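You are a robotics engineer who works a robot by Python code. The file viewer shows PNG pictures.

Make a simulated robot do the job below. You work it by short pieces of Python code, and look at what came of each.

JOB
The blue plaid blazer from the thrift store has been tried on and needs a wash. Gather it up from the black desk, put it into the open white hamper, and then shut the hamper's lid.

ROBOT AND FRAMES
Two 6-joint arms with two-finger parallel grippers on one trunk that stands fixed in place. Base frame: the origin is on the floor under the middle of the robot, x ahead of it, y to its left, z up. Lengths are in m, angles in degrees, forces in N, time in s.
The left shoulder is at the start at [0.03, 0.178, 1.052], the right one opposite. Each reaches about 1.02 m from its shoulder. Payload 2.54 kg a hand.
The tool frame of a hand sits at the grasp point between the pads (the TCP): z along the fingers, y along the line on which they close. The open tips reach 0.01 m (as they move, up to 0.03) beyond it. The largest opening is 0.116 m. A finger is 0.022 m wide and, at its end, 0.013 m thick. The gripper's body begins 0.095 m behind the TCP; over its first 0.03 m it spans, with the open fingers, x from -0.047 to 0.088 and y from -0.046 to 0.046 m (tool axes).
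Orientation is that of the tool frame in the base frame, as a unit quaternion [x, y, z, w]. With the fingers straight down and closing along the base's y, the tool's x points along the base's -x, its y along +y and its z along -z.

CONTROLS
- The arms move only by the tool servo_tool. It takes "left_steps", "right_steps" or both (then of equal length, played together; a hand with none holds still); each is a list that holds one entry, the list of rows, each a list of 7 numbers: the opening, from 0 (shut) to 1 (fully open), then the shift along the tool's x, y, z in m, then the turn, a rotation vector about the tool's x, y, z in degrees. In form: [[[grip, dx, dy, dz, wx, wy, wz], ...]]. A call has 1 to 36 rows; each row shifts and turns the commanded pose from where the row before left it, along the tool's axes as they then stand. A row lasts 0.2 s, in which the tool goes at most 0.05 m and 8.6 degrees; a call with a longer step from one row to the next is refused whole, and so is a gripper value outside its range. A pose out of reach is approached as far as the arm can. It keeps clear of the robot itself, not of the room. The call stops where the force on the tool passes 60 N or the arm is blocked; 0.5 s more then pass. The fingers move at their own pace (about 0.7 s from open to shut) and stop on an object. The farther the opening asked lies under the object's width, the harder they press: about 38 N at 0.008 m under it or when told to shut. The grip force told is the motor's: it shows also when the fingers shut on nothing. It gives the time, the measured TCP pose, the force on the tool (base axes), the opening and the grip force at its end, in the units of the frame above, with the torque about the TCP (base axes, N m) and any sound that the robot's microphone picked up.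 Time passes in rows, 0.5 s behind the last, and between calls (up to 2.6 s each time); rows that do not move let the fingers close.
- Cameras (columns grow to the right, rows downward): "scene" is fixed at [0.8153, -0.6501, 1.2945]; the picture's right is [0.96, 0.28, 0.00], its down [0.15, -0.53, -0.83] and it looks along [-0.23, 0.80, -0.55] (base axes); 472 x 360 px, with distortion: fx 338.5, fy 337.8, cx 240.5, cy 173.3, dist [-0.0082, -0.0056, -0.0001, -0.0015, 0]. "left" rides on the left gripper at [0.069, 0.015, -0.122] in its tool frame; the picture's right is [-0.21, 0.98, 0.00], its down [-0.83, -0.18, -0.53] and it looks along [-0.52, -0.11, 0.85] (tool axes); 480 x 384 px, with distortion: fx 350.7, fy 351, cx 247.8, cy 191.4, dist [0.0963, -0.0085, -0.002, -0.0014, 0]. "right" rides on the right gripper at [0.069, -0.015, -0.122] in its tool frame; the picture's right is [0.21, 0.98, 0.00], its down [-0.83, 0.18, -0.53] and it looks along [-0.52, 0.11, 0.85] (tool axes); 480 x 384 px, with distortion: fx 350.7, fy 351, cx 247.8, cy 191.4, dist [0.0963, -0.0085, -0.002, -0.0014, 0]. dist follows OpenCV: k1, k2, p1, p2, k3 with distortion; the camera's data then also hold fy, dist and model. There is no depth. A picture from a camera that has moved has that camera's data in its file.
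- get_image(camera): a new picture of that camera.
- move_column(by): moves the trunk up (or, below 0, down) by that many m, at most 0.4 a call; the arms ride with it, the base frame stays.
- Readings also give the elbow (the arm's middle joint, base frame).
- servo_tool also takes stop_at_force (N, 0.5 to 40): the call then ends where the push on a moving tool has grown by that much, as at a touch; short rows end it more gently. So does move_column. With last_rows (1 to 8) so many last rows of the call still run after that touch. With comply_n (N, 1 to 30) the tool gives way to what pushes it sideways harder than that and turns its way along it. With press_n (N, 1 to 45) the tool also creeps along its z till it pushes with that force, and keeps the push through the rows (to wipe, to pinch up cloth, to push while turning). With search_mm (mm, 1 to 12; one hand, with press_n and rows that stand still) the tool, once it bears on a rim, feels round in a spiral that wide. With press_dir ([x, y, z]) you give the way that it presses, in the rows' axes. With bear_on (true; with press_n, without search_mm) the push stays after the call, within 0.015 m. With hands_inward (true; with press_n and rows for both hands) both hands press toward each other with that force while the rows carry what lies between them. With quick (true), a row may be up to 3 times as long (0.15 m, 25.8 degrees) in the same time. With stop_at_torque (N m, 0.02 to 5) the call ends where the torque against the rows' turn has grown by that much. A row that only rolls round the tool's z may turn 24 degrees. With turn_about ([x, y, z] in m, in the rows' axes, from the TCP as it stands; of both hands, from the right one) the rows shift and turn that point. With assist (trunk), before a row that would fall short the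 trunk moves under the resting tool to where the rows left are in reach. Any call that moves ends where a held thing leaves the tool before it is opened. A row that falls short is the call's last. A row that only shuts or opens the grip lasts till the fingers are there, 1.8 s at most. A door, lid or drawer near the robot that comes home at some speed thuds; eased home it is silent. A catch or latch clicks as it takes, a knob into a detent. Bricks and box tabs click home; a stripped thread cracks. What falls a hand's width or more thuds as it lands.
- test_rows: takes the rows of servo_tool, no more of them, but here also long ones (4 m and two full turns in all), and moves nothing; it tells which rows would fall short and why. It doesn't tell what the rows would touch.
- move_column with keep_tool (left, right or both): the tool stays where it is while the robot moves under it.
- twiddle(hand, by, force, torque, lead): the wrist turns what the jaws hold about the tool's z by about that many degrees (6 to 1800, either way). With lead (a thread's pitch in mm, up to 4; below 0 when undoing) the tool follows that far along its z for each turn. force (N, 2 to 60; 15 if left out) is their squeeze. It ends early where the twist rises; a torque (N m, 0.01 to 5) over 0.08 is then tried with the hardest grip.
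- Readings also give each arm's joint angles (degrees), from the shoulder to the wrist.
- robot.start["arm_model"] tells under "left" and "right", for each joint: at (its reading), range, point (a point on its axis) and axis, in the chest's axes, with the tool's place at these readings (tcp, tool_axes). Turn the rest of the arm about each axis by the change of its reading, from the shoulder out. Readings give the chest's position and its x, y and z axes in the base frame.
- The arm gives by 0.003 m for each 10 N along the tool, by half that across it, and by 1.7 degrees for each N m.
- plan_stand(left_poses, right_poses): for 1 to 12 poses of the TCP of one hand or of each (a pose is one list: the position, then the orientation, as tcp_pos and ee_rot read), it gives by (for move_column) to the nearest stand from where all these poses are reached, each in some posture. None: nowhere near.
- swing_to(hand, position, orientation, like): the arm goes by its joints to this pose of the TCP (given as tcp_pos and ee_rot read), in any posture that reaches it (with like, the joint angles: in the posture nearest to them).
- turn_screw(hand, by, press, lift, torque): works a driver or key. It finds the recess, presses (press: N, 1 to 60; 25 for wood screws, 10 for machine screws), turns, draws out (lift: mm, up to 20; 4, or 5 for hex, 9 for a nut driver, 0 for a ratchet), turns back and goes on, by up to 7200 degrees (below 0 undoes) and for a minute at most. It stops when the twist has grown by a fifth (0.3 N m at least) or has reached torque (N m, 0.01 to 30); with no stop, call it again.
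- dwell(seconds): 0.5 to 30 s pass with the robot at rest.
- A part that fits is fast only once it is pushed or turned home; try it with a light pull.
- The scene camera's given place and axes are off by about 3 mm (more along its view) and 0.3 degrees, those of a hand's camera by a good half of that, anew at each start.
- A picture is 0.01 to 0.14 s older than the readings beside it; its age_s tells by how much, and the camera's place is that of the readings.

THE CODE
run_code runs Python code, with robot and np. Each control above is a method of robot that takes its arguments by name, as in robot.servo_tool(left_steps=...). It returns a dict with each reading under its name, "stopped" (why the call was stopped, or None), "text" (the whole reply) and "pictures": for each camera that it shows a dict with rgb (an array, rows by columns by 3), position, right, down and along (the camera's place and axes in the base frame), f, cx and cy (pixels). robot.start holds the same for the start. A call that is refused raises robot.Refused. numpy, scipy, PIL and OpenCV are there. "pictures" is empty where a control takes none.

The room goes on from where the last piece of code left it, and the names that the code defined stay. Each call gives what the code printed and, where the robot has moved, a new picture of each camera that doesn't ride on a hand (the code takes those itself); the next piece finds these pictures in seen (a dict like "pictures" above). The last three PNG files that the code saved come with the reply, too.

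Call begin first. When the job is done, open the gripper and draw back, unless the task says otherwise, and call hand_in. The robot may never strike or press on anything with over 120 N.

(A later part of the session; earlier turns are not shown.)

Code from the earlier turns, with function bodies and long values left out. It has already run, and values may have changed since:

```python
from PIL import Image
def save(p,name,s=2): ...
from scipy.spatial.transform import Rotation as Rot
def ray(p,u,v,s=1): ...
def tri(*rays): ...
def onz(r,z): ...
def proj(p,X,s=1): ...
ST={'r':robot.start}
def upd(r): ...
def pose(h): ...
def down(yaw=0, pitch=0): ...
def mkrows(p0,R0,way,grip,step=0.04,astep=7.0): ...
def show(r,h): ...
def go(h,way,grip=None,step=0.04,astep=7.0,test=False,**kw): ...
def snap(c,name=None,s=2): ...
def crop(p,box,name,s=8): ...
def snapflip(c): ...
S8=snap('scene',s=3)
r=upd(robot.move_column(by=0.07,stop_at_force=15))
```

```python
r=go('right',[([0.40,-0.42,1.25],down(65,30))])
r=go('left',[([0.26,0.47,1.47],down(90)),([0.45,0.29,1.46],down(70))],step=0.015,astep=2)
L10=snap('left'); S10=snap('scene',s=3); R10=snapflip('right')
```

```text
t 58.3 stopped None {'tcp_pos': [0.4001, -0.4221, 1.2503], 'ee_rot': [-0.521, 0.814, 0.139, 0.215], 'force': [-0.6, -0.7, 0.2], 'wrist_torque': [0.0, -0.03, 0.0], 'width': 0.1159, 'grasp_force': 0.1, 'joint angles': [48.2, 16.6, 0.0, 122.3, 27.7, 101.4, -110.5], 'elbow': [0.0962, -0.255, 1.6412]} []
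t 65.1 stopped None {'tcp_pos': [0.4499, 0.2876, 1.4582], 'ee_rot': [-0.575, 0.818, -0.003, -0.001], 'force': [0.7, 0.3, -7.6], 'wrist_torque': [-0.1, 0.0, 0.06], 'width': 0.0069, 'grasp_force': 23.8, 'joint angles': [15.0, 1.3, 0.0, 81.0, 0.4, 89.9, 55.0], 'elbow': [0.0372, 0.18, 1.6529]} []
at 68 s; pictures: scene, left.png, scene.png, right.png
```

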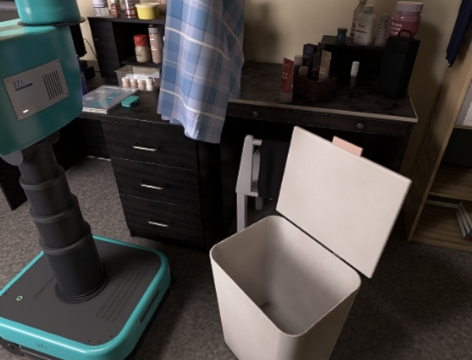

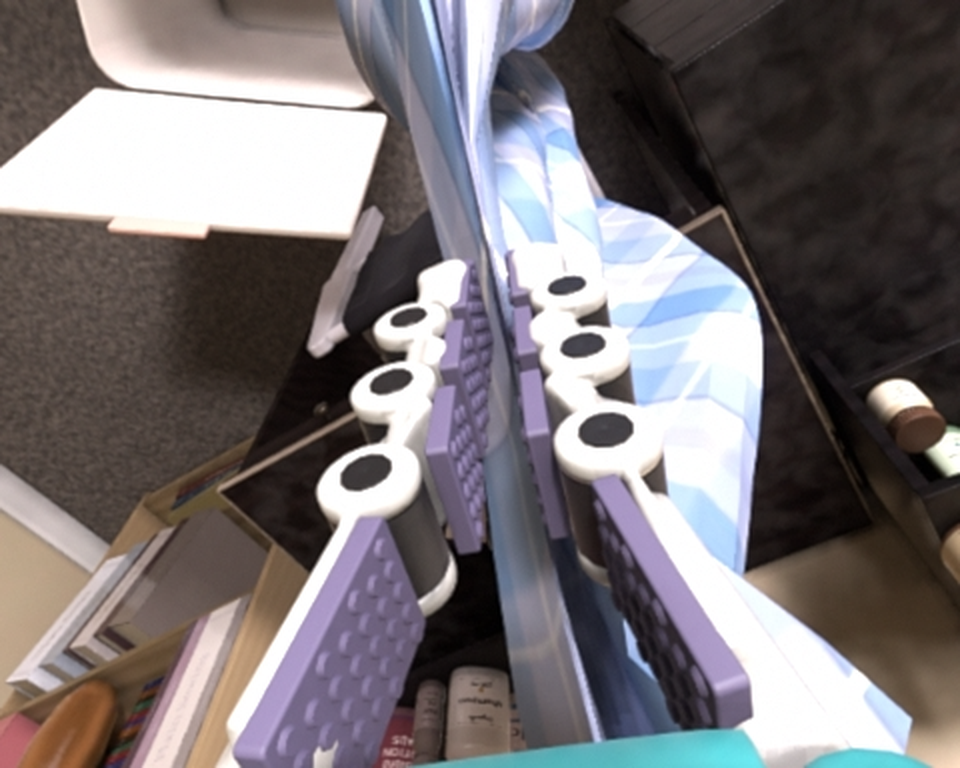

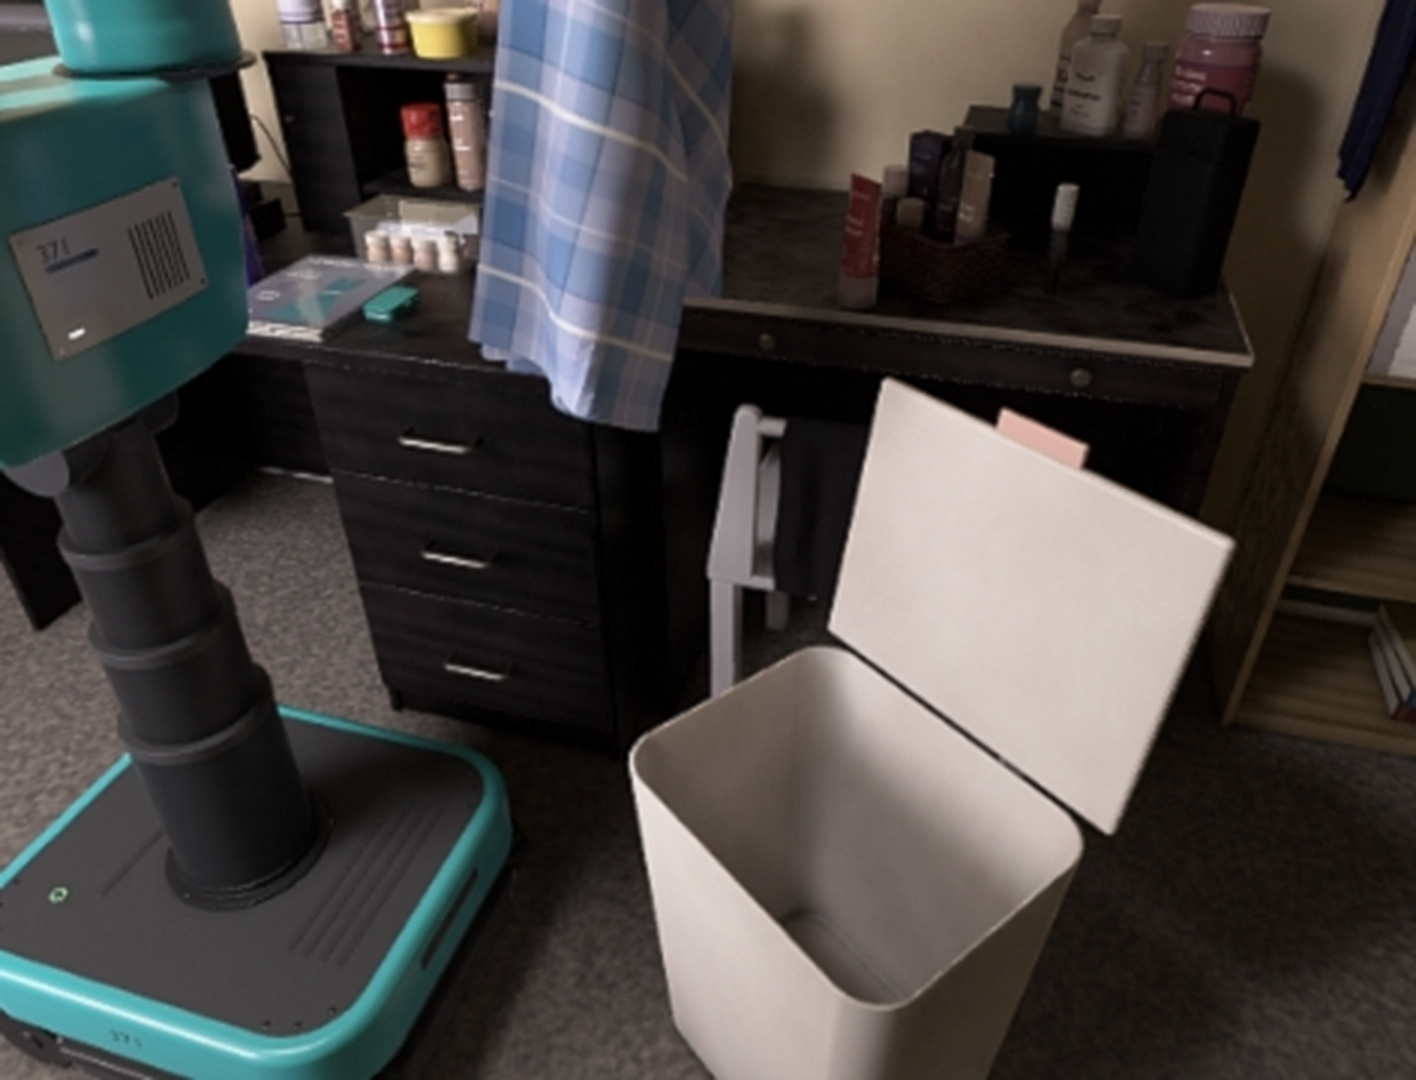

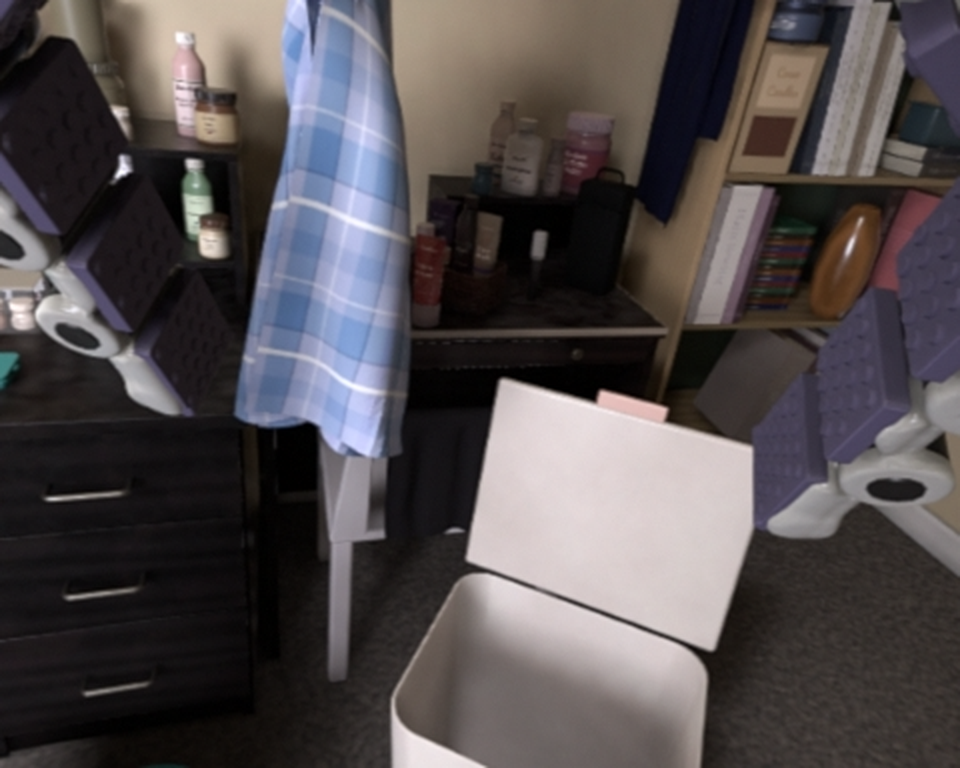

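```python
def fl(u,v): return (959-u,767-v)
print(tri(ray(S10,470,340,3),ray(R10,*fl(237,415),2)), tri(ray(S10,657,430,3),ray(R10,*fl(400,452),2)))
def ps(p,R): return [float(x) for x in p]+[float(x) for x in R.as_quat()]
for z,pit in [(1.3,0),(1.2,0),(0.8,0),(0.7,0),(0.6,0),(0.6,20),(0.5,25)]:
    for yaw in (-36,54):
        q=robot.plan_stand(left_poses=[ps([0.74,0.07,z],down(yaw,pit))]); print(z,pit,yaw,q['text'][:200])
r=go('left',[([0.53,0.13,1.44],down(10))],step=0.015,astep=3)
L11=snap('left'); S11=snap('scene',s=3); R11=snapflip('right')
```

```text
(array([0.3264, 0.1593, 0.8984]), [0.0005, 0.0005]) (array([0.513 , 0.1672, 0.8274]), [0.0028, 0.0028])
1.3 0 -36 by: 0.1
1.3 0 54 by: 0.1
1.2 0 -36 by: 0.1
1.2 0 54 by: 0.1
0.8 0 -36 by: -0.2
0.8 0 54 by: -0.2
0.7 0 -36 by: -0.3
0.7 0 54 by: -0.3
0.6 0 -36 by: None
0.6 0 54 by: None
0.6 20 -36 by: -0.3
0.6 20 54 by: -0.3
0.5 25 -36 by: None
0.5 25 54 by: None
t 75.3 stopped None {'tcp_pos': [0.5281, 0.1314, 1.4398], 'ee_rot': [-0.084, 0.996, 0.002, 0.0], 'force': [-0.4, 0.6, -7.7], 'wrist_torque': [-0.05, 0.08, 0.07], 'width': 0.0066, 'grasp_force': 23.2, 'joint angles': [-5.4, 11.7, 0.0, 83.1, -0.2, 89.9, 15.1], 'elbow': [0.1006, 0.1706, 1.6475]} []
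at 78 s; pictures: scene, left.png, scene.png, right.png
```

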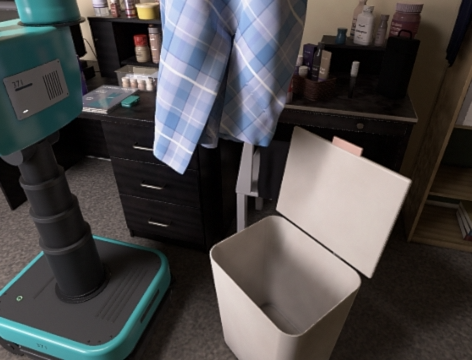

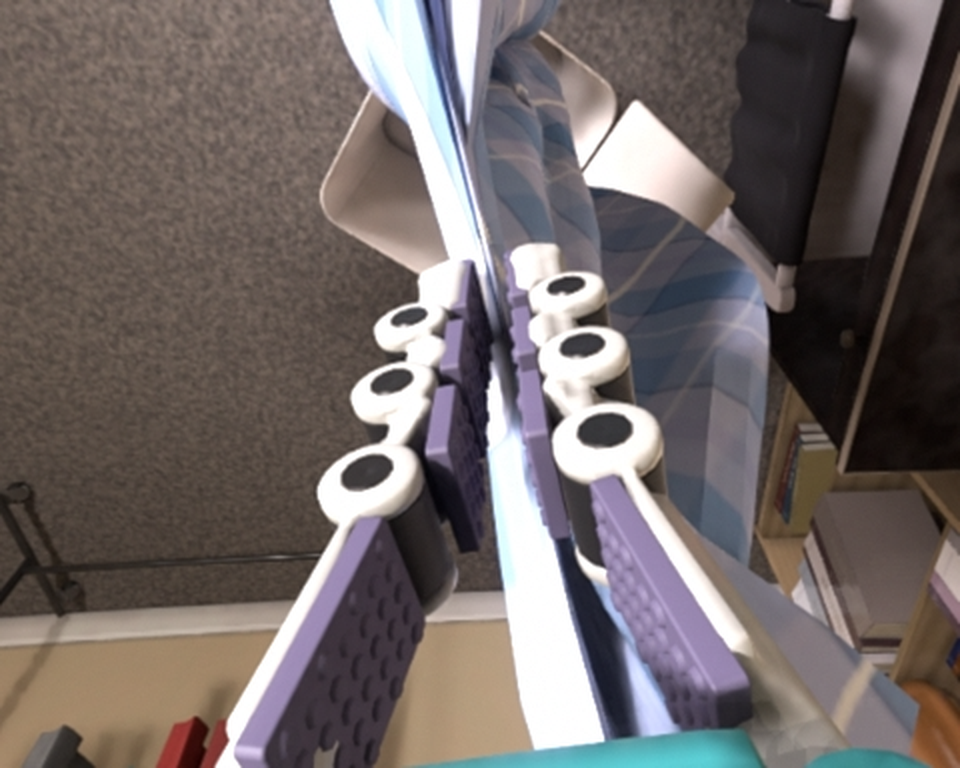

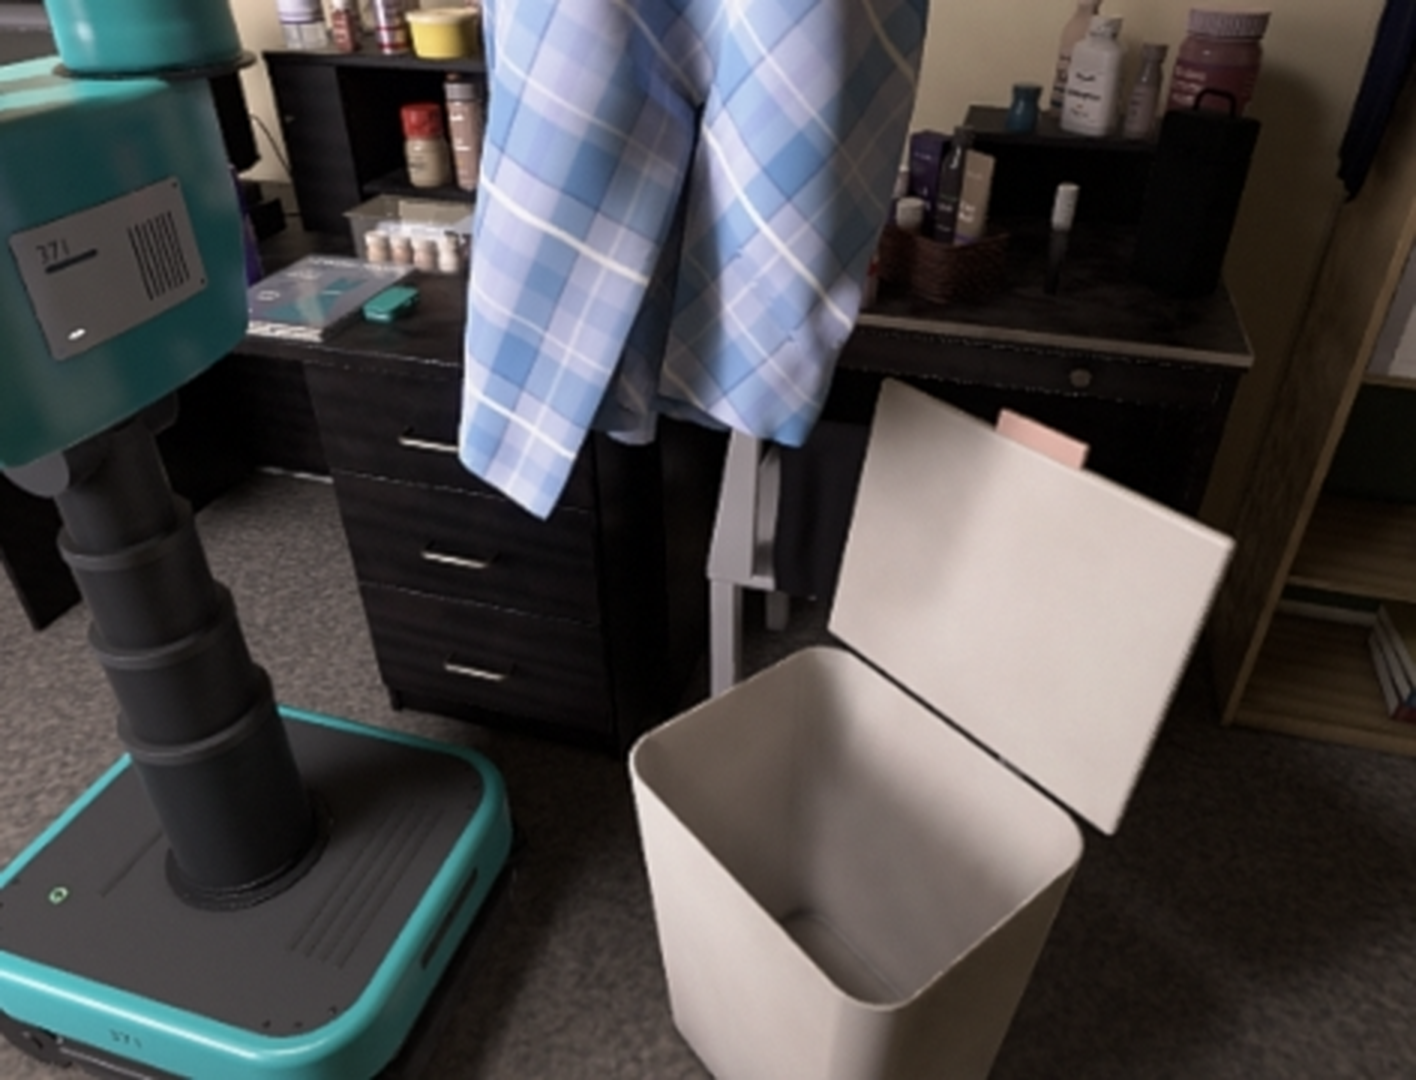

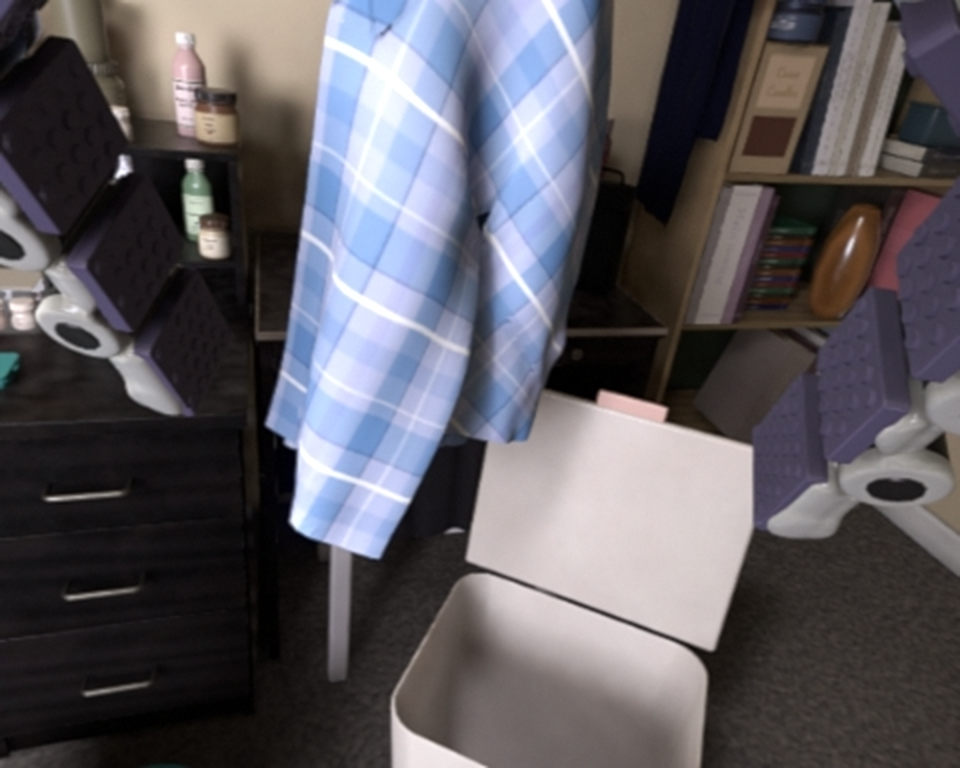

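```python
p,Rr=pose('left')
Rz=Rot.from_euler('z',10,degrees=True)
for a,b in [((543,518),(380,557)),((460,455),(291,520)),((803,444),(527,440)),((700,115),(482,222))]:
    X,e=tri(ray(S11,*a,3),ray(R11,*fl(*b),2)); print(X,e,Rz.inv().apply(X-p).round(3))
p10=np.array([0.4499,0.2876,1.4582])
for X in ([0.3264,0.1593,0.8984],[0.513,0.1672,0.8274]): print(Rot.from_euler('z',70,degrees=True).inv().apply(X-p10).round(3))
# hamper rim model
HU=np.array([0.809,-0.588,0]); HN=np.array([0.588,0.809,0]); 
pts=[(632,760),(680,715),(740,682),(790,655),(820,648),(850,652),(950,728),(1050,805),(1081,840),(1070,872),(1000,935),(920,995),(880,1006),(845,995),(740,885),(645,785)]
for q in pts:
    X=onz(ray(S11,*q,3),0.472); print(q,X,round(X@HU,3),round(X@HN,3))
```

```text
[ 4.675e-01 -2.000e-04  8.190e-01] [0.0005, 0.0005] [-0.083 -0.119 -0.621]
[0.3808 0.026  0.8533] [0.0002, 0.0002] [-0.163 -0.078 -0.586]
[0.6646 0.1303 0.8574] [0.0046, 0.0046] [ 0.134 -0.025 -0.582]
[0.5726 0.1267 1.1289] [0.0026, 0.0026] [ 0.043 -0.012 -0.311]
[-0.163  0.072 -0.56 ]
[-0.092 -0.1   -0.631]
(632, 760) [0.5062 0.0641 0.472 ] 0.372 0.35
(680, 715) [0.5346 0.1437 0.472 ] 0.348 0.431
(740, 682) [0.5856 0.2156 0.472 ] 0.347 0.519
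(790, 655) [0.6315 0.2792 0.472 ] 0.347 0.597
(820, 648) [0.6641 0.3022 0.472 ] 0.36 0.635
(850, 652) [0.701  0.3051 0.472 ] 0.388 0.659
(950, 728) [0.8321 0.2082 0.472 ] 0.551 0.658
(1050, 805) [0.9426 0.1252 0.472 ] 0.689 0.656
(1081, 840) [0.9733 0.0876 0.472 ] 0.736 0.643
(1070, 872) [0.963  0.0451 0.472 ] 0.753 0.603
(1000, 935) [ 0.9021 -0.0434  0.472 ] 0.755 0.495
(920, 995) [ 0.8394 -0.1219  0.472 ] 0.751 0.395
(880, 1006) [ 0.8078 -0.1414  0.472 ] 0.737 0.361
(845, 995) [ 0.7772 -0.1397  0.472 ] 0.711 0.344
(740, 885) [ 0.6607 -0.0571  0.472 ] 0.568 0.342
(645, 785) [0.5316 0.0348 0.472 ] 0.41 0.341
at 78 s; pictures: none, as the robot has not moved
```

```python
def H(u,n,z): return HU*u+HN*n+np.array([0,0,z])
r=upd(robot.move_column(by=0.08,stop_at_force=15)); show(r,'left')
way=[(H(0.42,0.44,1.42),down(-36)),(H(0.545,0.485,1.22),down(-36))]
t=go('left',way,test=True)
```

```text
t 86.7 stopped None {'tcp_pos': [0.5284, 0.1311, 1.5188], 'ee_rot': [-0.084, 0.996, 0.002, 0.0], 'force': [0.1, 1.0, -6.6], 'wrist_torque': [-0.05, 0.09, 0.04], 'width': 0.0066, 'grasp_force': 22.6, 'joint angles': [-5.4, 11.8, 0.0, 83.1, -0.2, 89.9, 15.1], 'elbow': [0.1016, 0.1707, 1.7261]} []
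11 every row is in reach
at 87 s; pictures: scene
```

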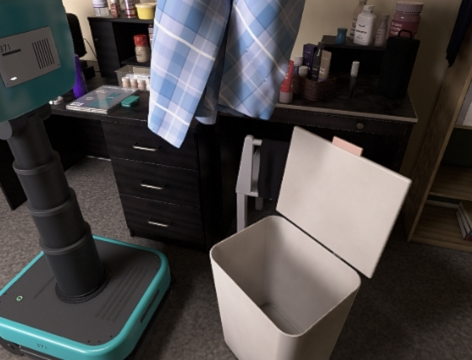

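```python
r=go('left',way,step=0.015,astep=3)
L12=snap('left'); S12=snap('scene',s=3); R12=snapflip('right')
```

```text
t 95.3 stopped None {'tcp_pos': [0.7238, 0.0732, 1.2185], 'ee_rot': [0.31, 0.951, 0.001, -0.004], 'force': [0.3, -0.6, -7.8], 'wrist_torque': [0.04, 0.05, 0.09], 'width': 0.0066, 'grasp_force': 23.2, 'joint angles': [-8.6, 55.9, 0.0, 110.0, -0.2, 90.2, -27.4], 'elbow': [0.3214, 0.1354, 1.5816]} []
at 98 s; pictures: scene, left.png, scene.png, right.png
```

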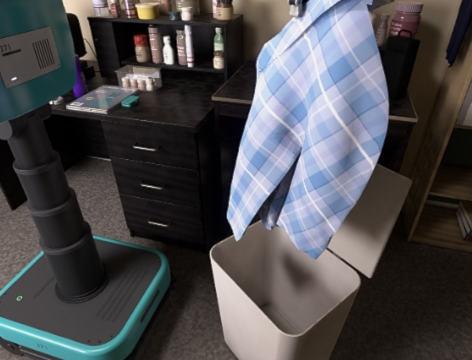

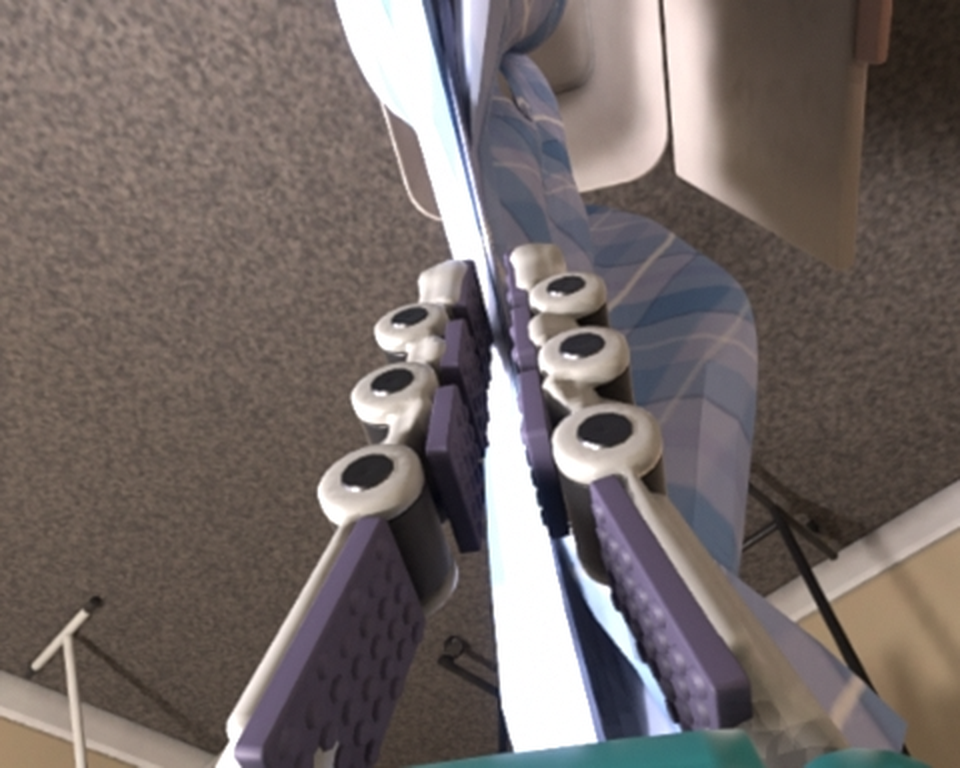

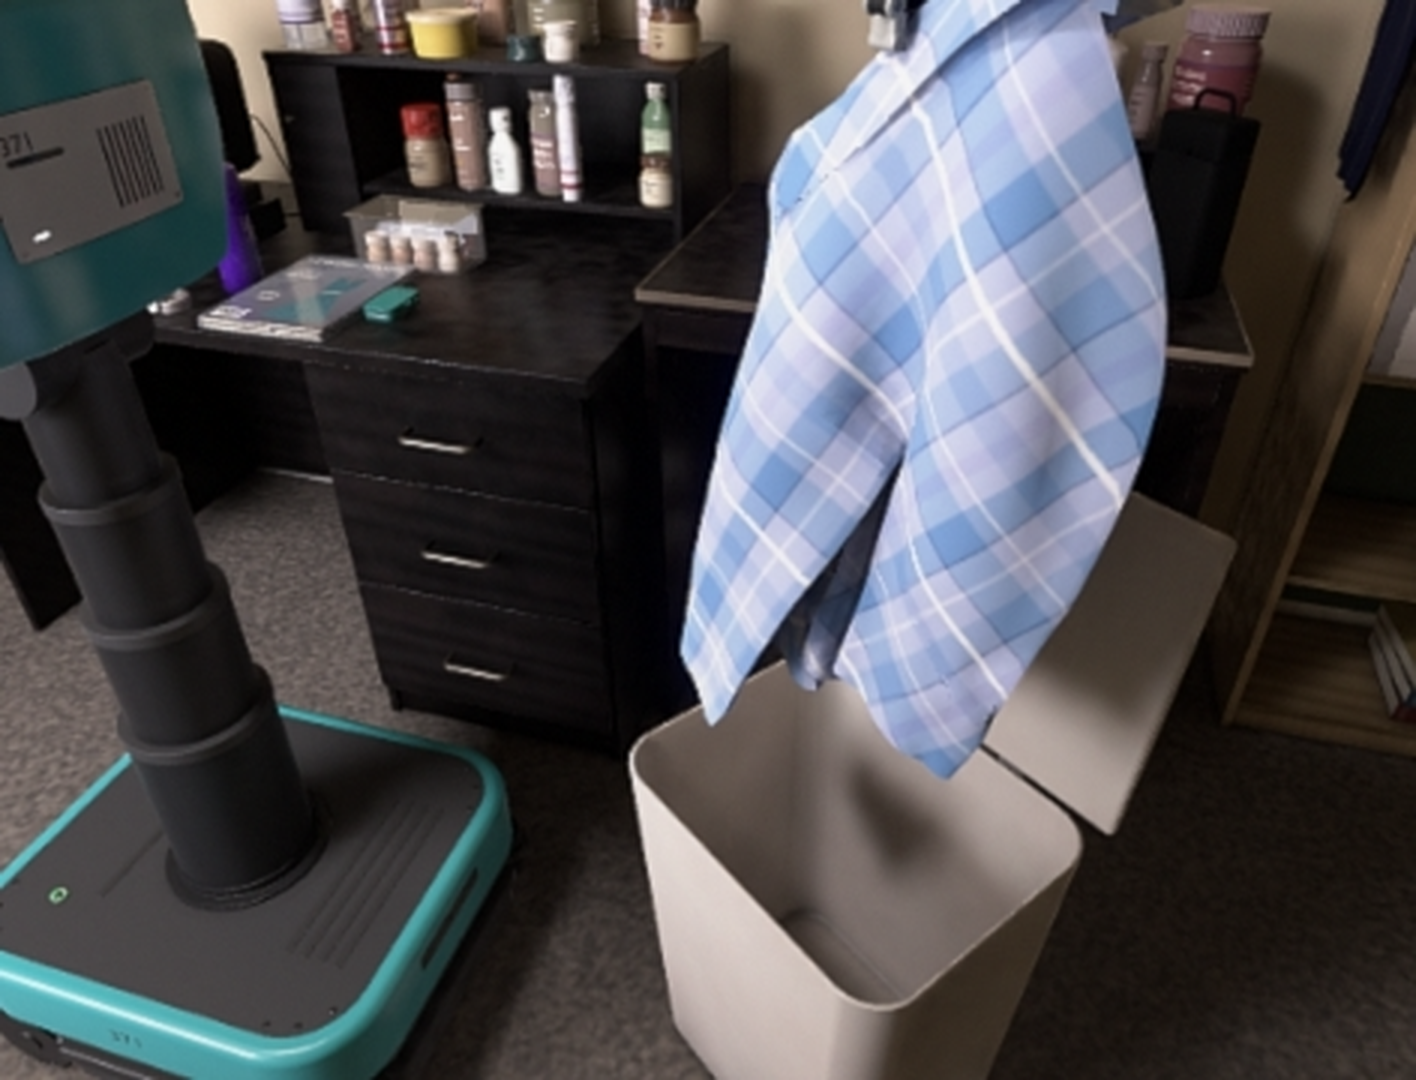

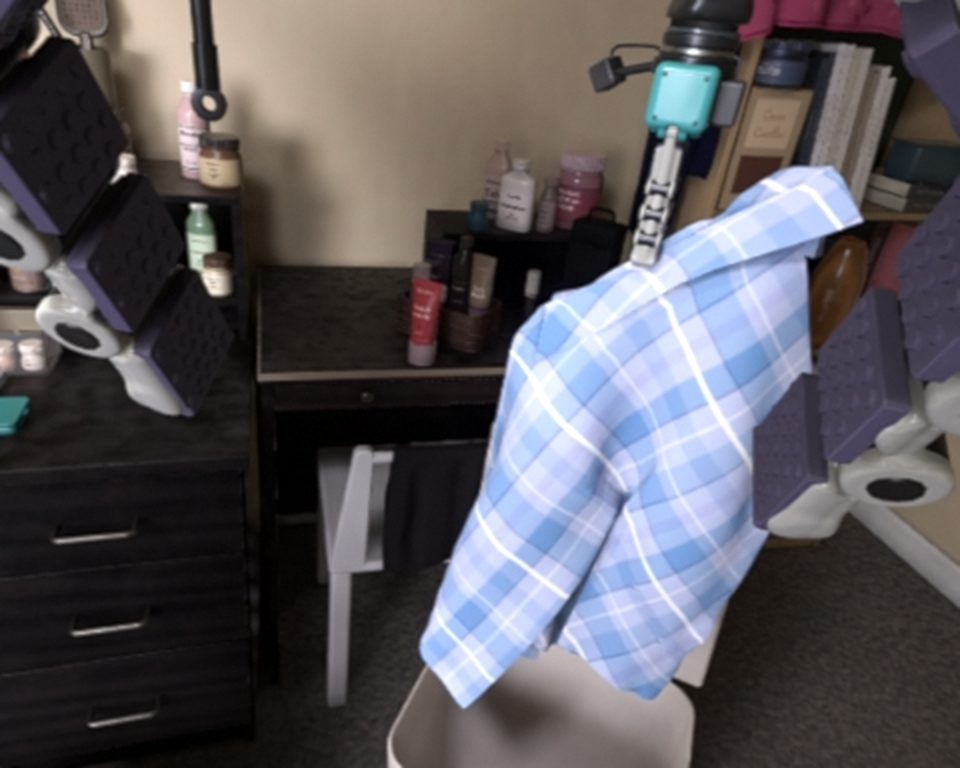

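```python
for a,b in [((712,724),(465,707)),((682,652),(420,648)),((948,778),(650,698))]:
    X,e=tri(ray(S12,*a,3),ray(R12,*fl(*b),2)); print(X,e,'u',round(X@HU,3),'n',round(X@HN,3))
r=go('left',[(H(0.548,0.497,1.20),down(-36))],step=0.008)
r=upd(robot.move_column(by=-0.18,stop_at_force=5)); show(r,'left')
L13=snap('left'); S13=snap('scene',s=3); R13=snapflip('right')
```

```text
[0.6035 0.0491 0.5719] [0.0038, 0.0038] u 0.459 n 0.395
[0.5525 0.1194 0.6017] [0.0093, 0.0093] u 0.377 n 0.421
[ 0.8337 -0.0095  0.6233] [0.0011, 0.0011] u 0.68 n 0.483
t 102.2 stopped None {'tcp_pos': [0.7363, 0.0792, 1.1988], 'ee_rot': [0.308, 0.951, 0.001, 0.0], 'force': [-0.5, 0.0, -6.5], 'wrist_torque': [0.04, 0.07, 0.02], 'width': 0.0066, 'grasp_force': 22.4, 'joint angles': [-7.9, 58.8, 0.0, 110.8, 0.0, 89.8, -28.0], 'elbow': [0.3293, 0.1371, 1.5617]} []
t 114.5 stopped None {'tcp_pos': [0.7361, 0.081, 1.02], 'ee_rot': [0.308, 0.951, 0.001, 0.0], 'force': [-0.3, 0.4, -6.9], 'wrist_torque': [0.0, 0.07, 0.03], 'width': 0.0066, 'grasp_force': 22.9, 'joint angles': [-7.9, 58.9, 0.0, 110.9, 0.0, 89.7, -28.0], 'elbow': [0.3295, 0.1337, 1.3825]} []
at 115 s; pictures: scene, left.png, scene.png, right.png
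```

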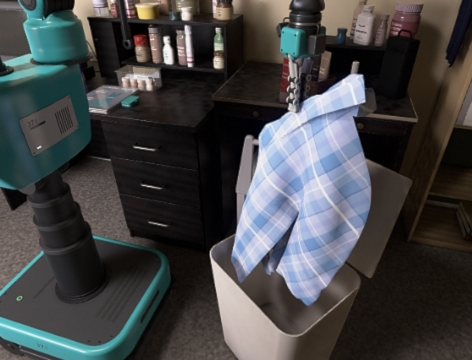

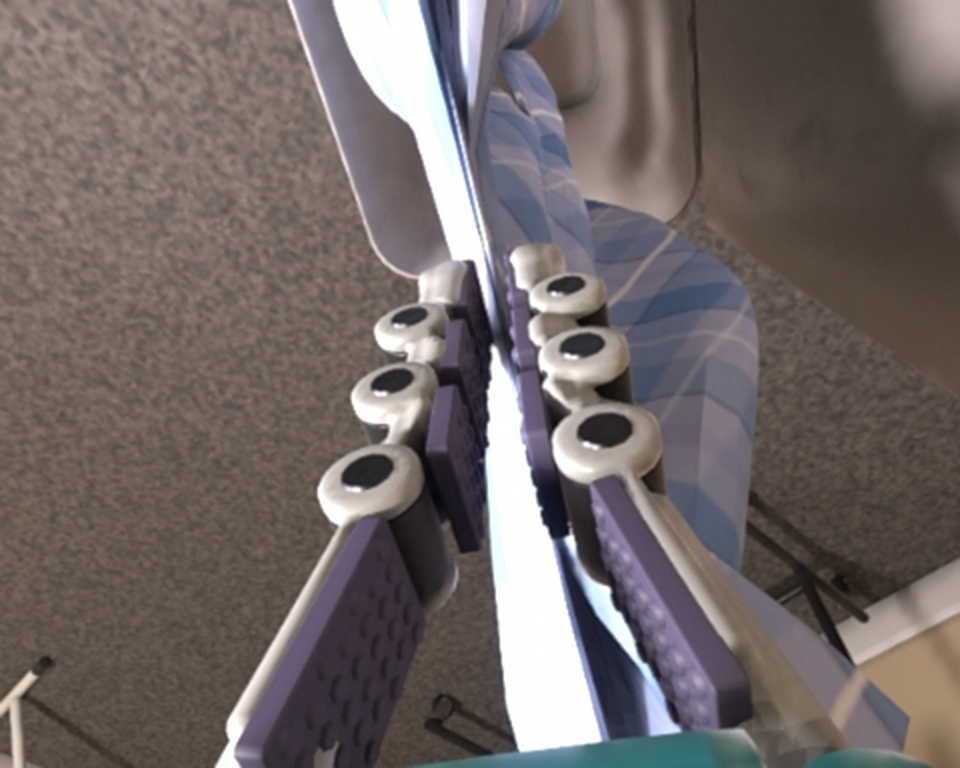

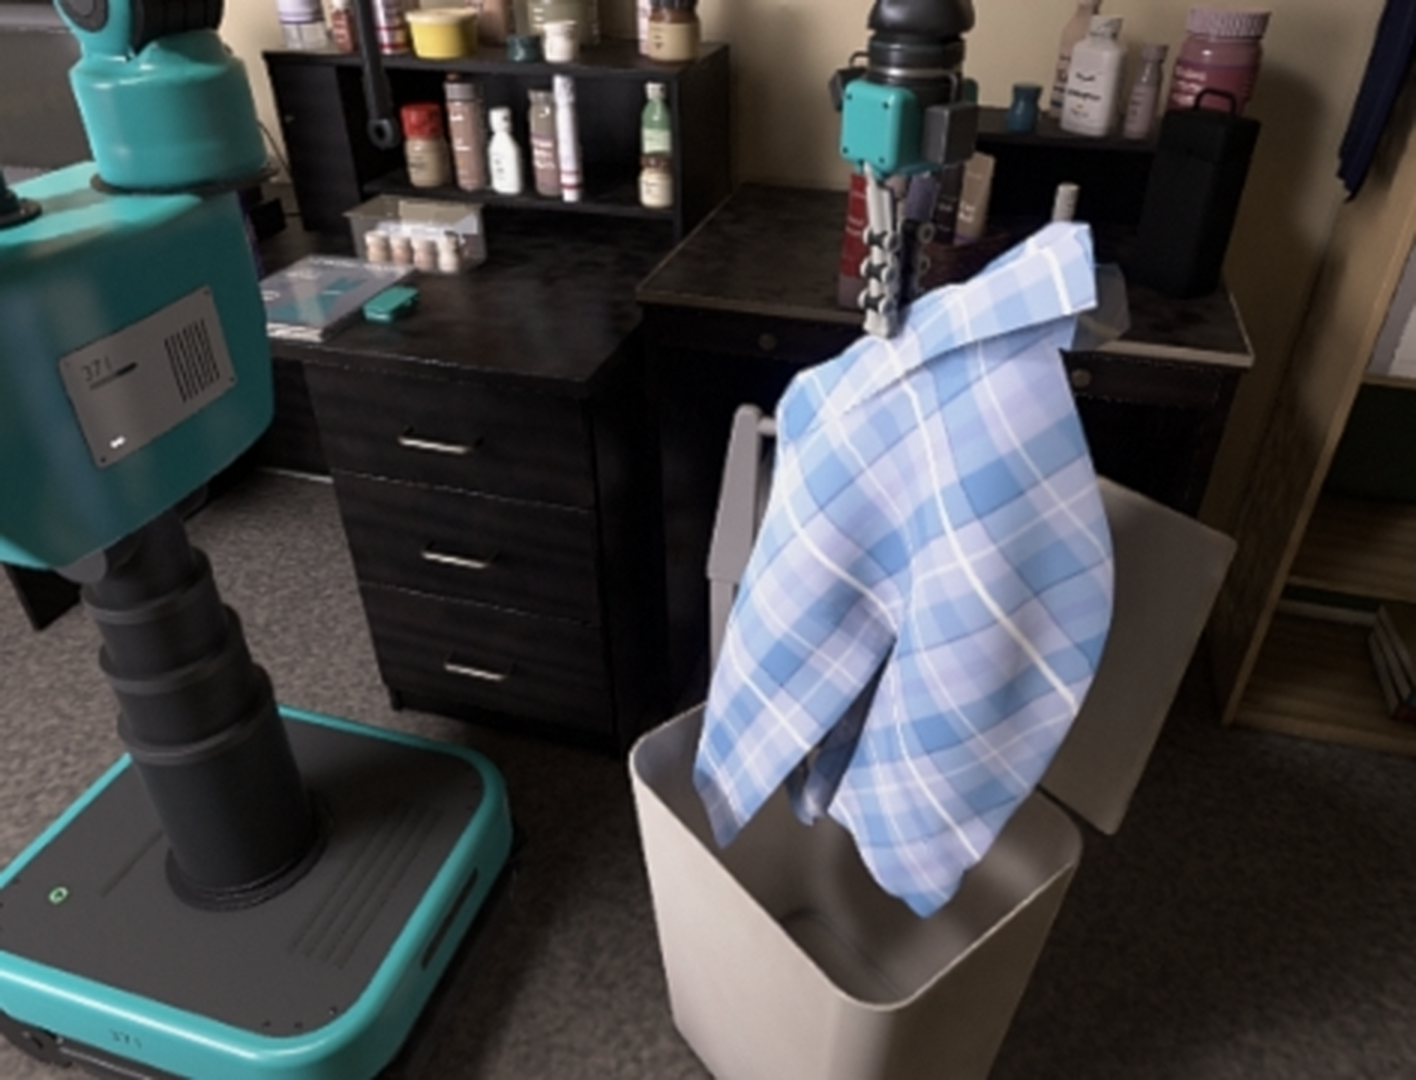

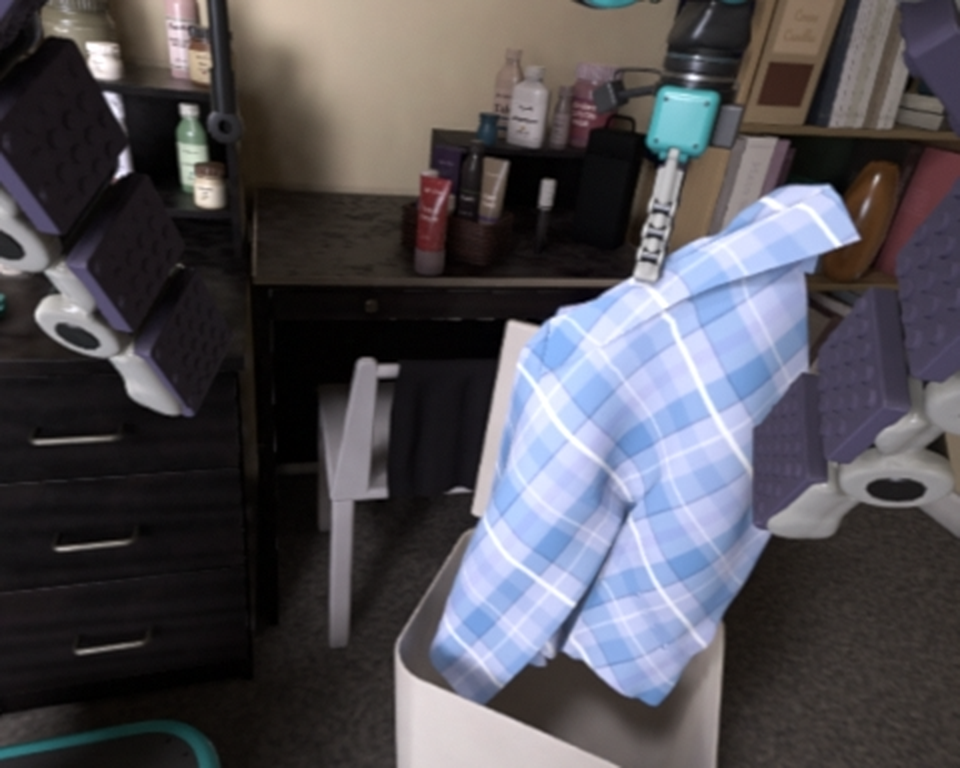

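```python
r=go('left',[(H(0.52,0.497,0.96),down(-36))],step=0.008)
r=upd(robot.move_column(by=-0.10,stop_at_force=5)); show(r,'left')
r=go('left',[(H(0.49,0.495,0.82),down(-36))],step=0.008)
L14=snap('left'); S14=snap('scene',s=3); R14=snapflip('right')
```

```text
t 117.2 stopped None {'tcp_pos': [0.7131, 0.0946, 0.9595], 'ee_rot': [0.308, 0.951, 0.001, 0.0], 'force': [-0.1, -0.5, -8.0], 'wrist_torque': [0.04, 0.05, 0.07], 'width': 0.0066, 'grasp_force': 23.2, 'joint angles': [-6.9, 59.9, 0.0, 121.8, 0.0, 89.7, -29.0], 'elbow': [0.338, 0.144, 1.3807]} []
t 124.4 stopped None {'tcp_pos': [0.713, 0.0961, 0.8594], 'ee_rot': [0.308, 0.951, 0.001, 0.0], 'force': [0.4, 0.4, -7.4], 'wrist_torque': [0.02, 0.08, 0.04], 'width': 0.0066, 'grasp_force': 22.3, 'joint angles': [-6.8, 60.0, 0.0, 121.8, 0.0, 89.8, -29.1], 'elbow': [0.3333, 0.1416, 1.2816]} []
t 127.2 stopped None {'tcp_pos': [0.6872, 0.1115, 0.821], 'ee_rot': [0.308, 0.951, 0.001, 0.0], 'force': [1.2, 0.5, -6.8], 'wrist_torque': [0.01, 0.07, 0.06], 'width': 0.0066, 'grasp_force': 22.9, 'joint angles': [-5.8, 60.2, 0.0, 130.0, 0.0, 89.8, -30.1], 'elbow': [0.3355, 0.1483, 1.2798]} []
at 128 s; pictures: scene, left.png, scene.png, right.png
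```

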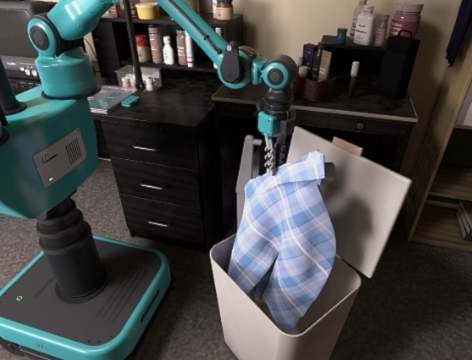

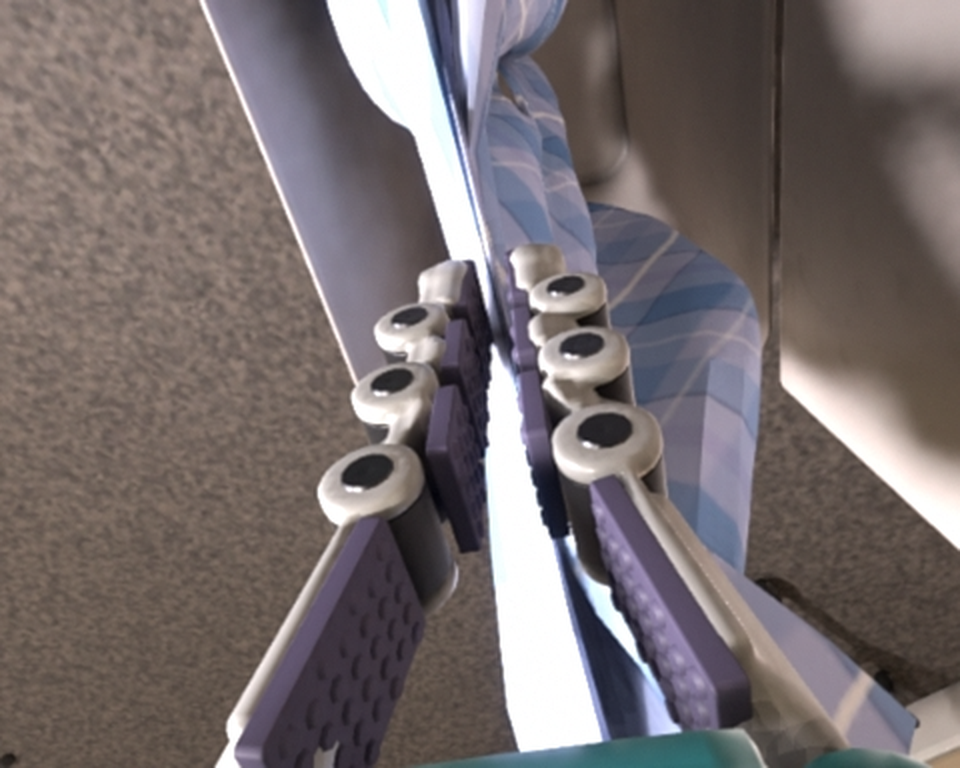

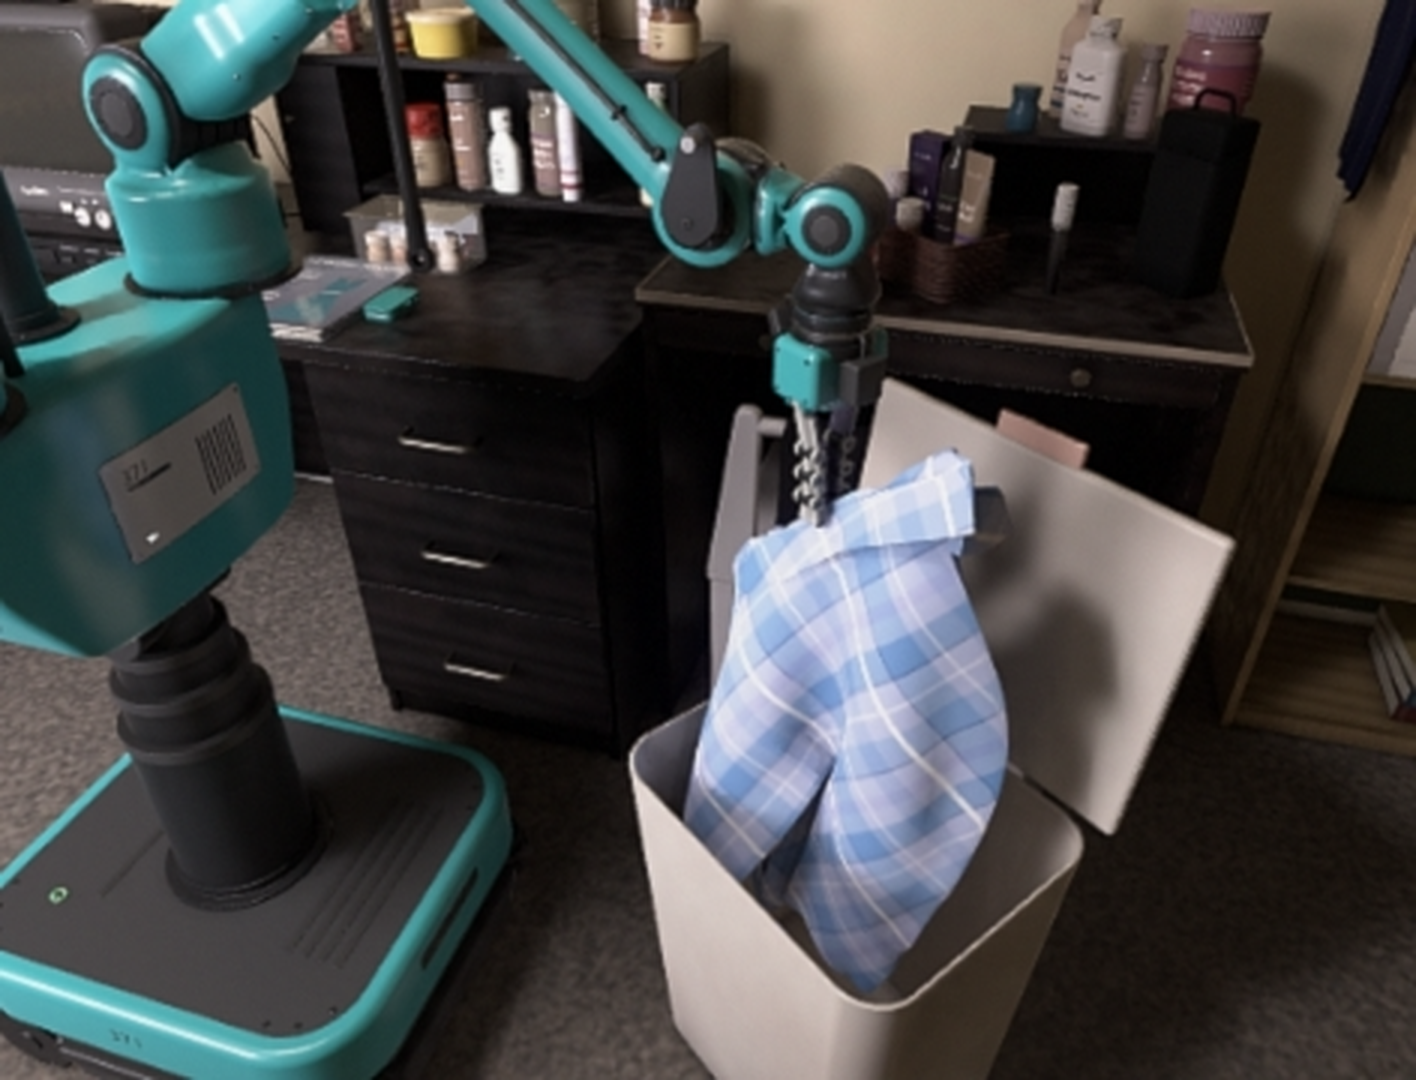

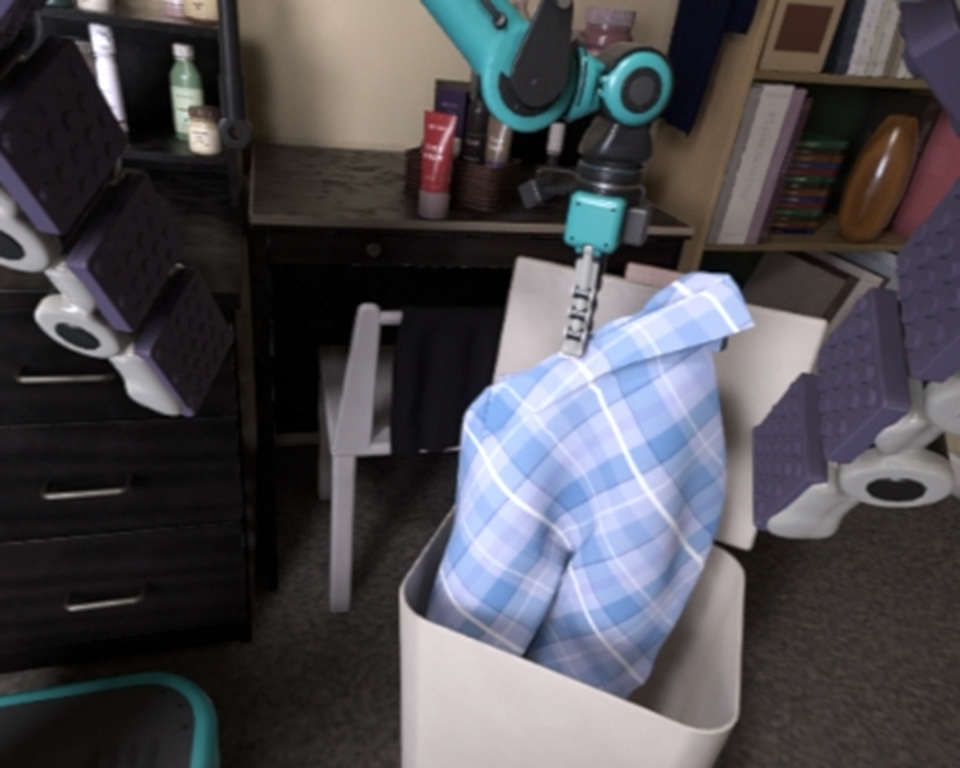

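```python
print(ST['r']['trunk travel left (down, up)'])
r=upd(robot.move_column(by=-0.145,stop_at_force=8)); show(r,'left'); print(r['trunk travel left (down, up)'])
t=go('left',[(H(0.48,0.495,0.45),down(-36))],test=True)
L15=snap('left'); S15=snap('scene',s=3); R15=snapflip('right')
```

```text
[-0.15, 0.39]
t 137.6 stopped None {'tcp_pos': [0.6869, 0.1103, 0.6754], 'ee_rot': [0.308, 0.951, 0.001, 0.0], 'force': [0.7, -0.7, -6.7], 'wrist_torque': [0.03, 0.04, 0.08], 'width': 0.0066, 'grasp_force': 22.6, 'joint angles': [-5.8, 60.1, 0.0, 129.7, 0.0, 89.8, -30.1], 'elbow': [0.335, 0.1445, 1.1345]} []
[-0.005, 0.535]
5 left hand would fall short: row 5 (row 5: joint 2 at its end (1 is at the shoulder); short by 0.043 m and 0.0 degrees; no clear posture reaches the last pose from here; with assist the robot looks for a place from which the rows are in reach)
at 138 s; pictures: scene, left.png, scene.png, right.png
```

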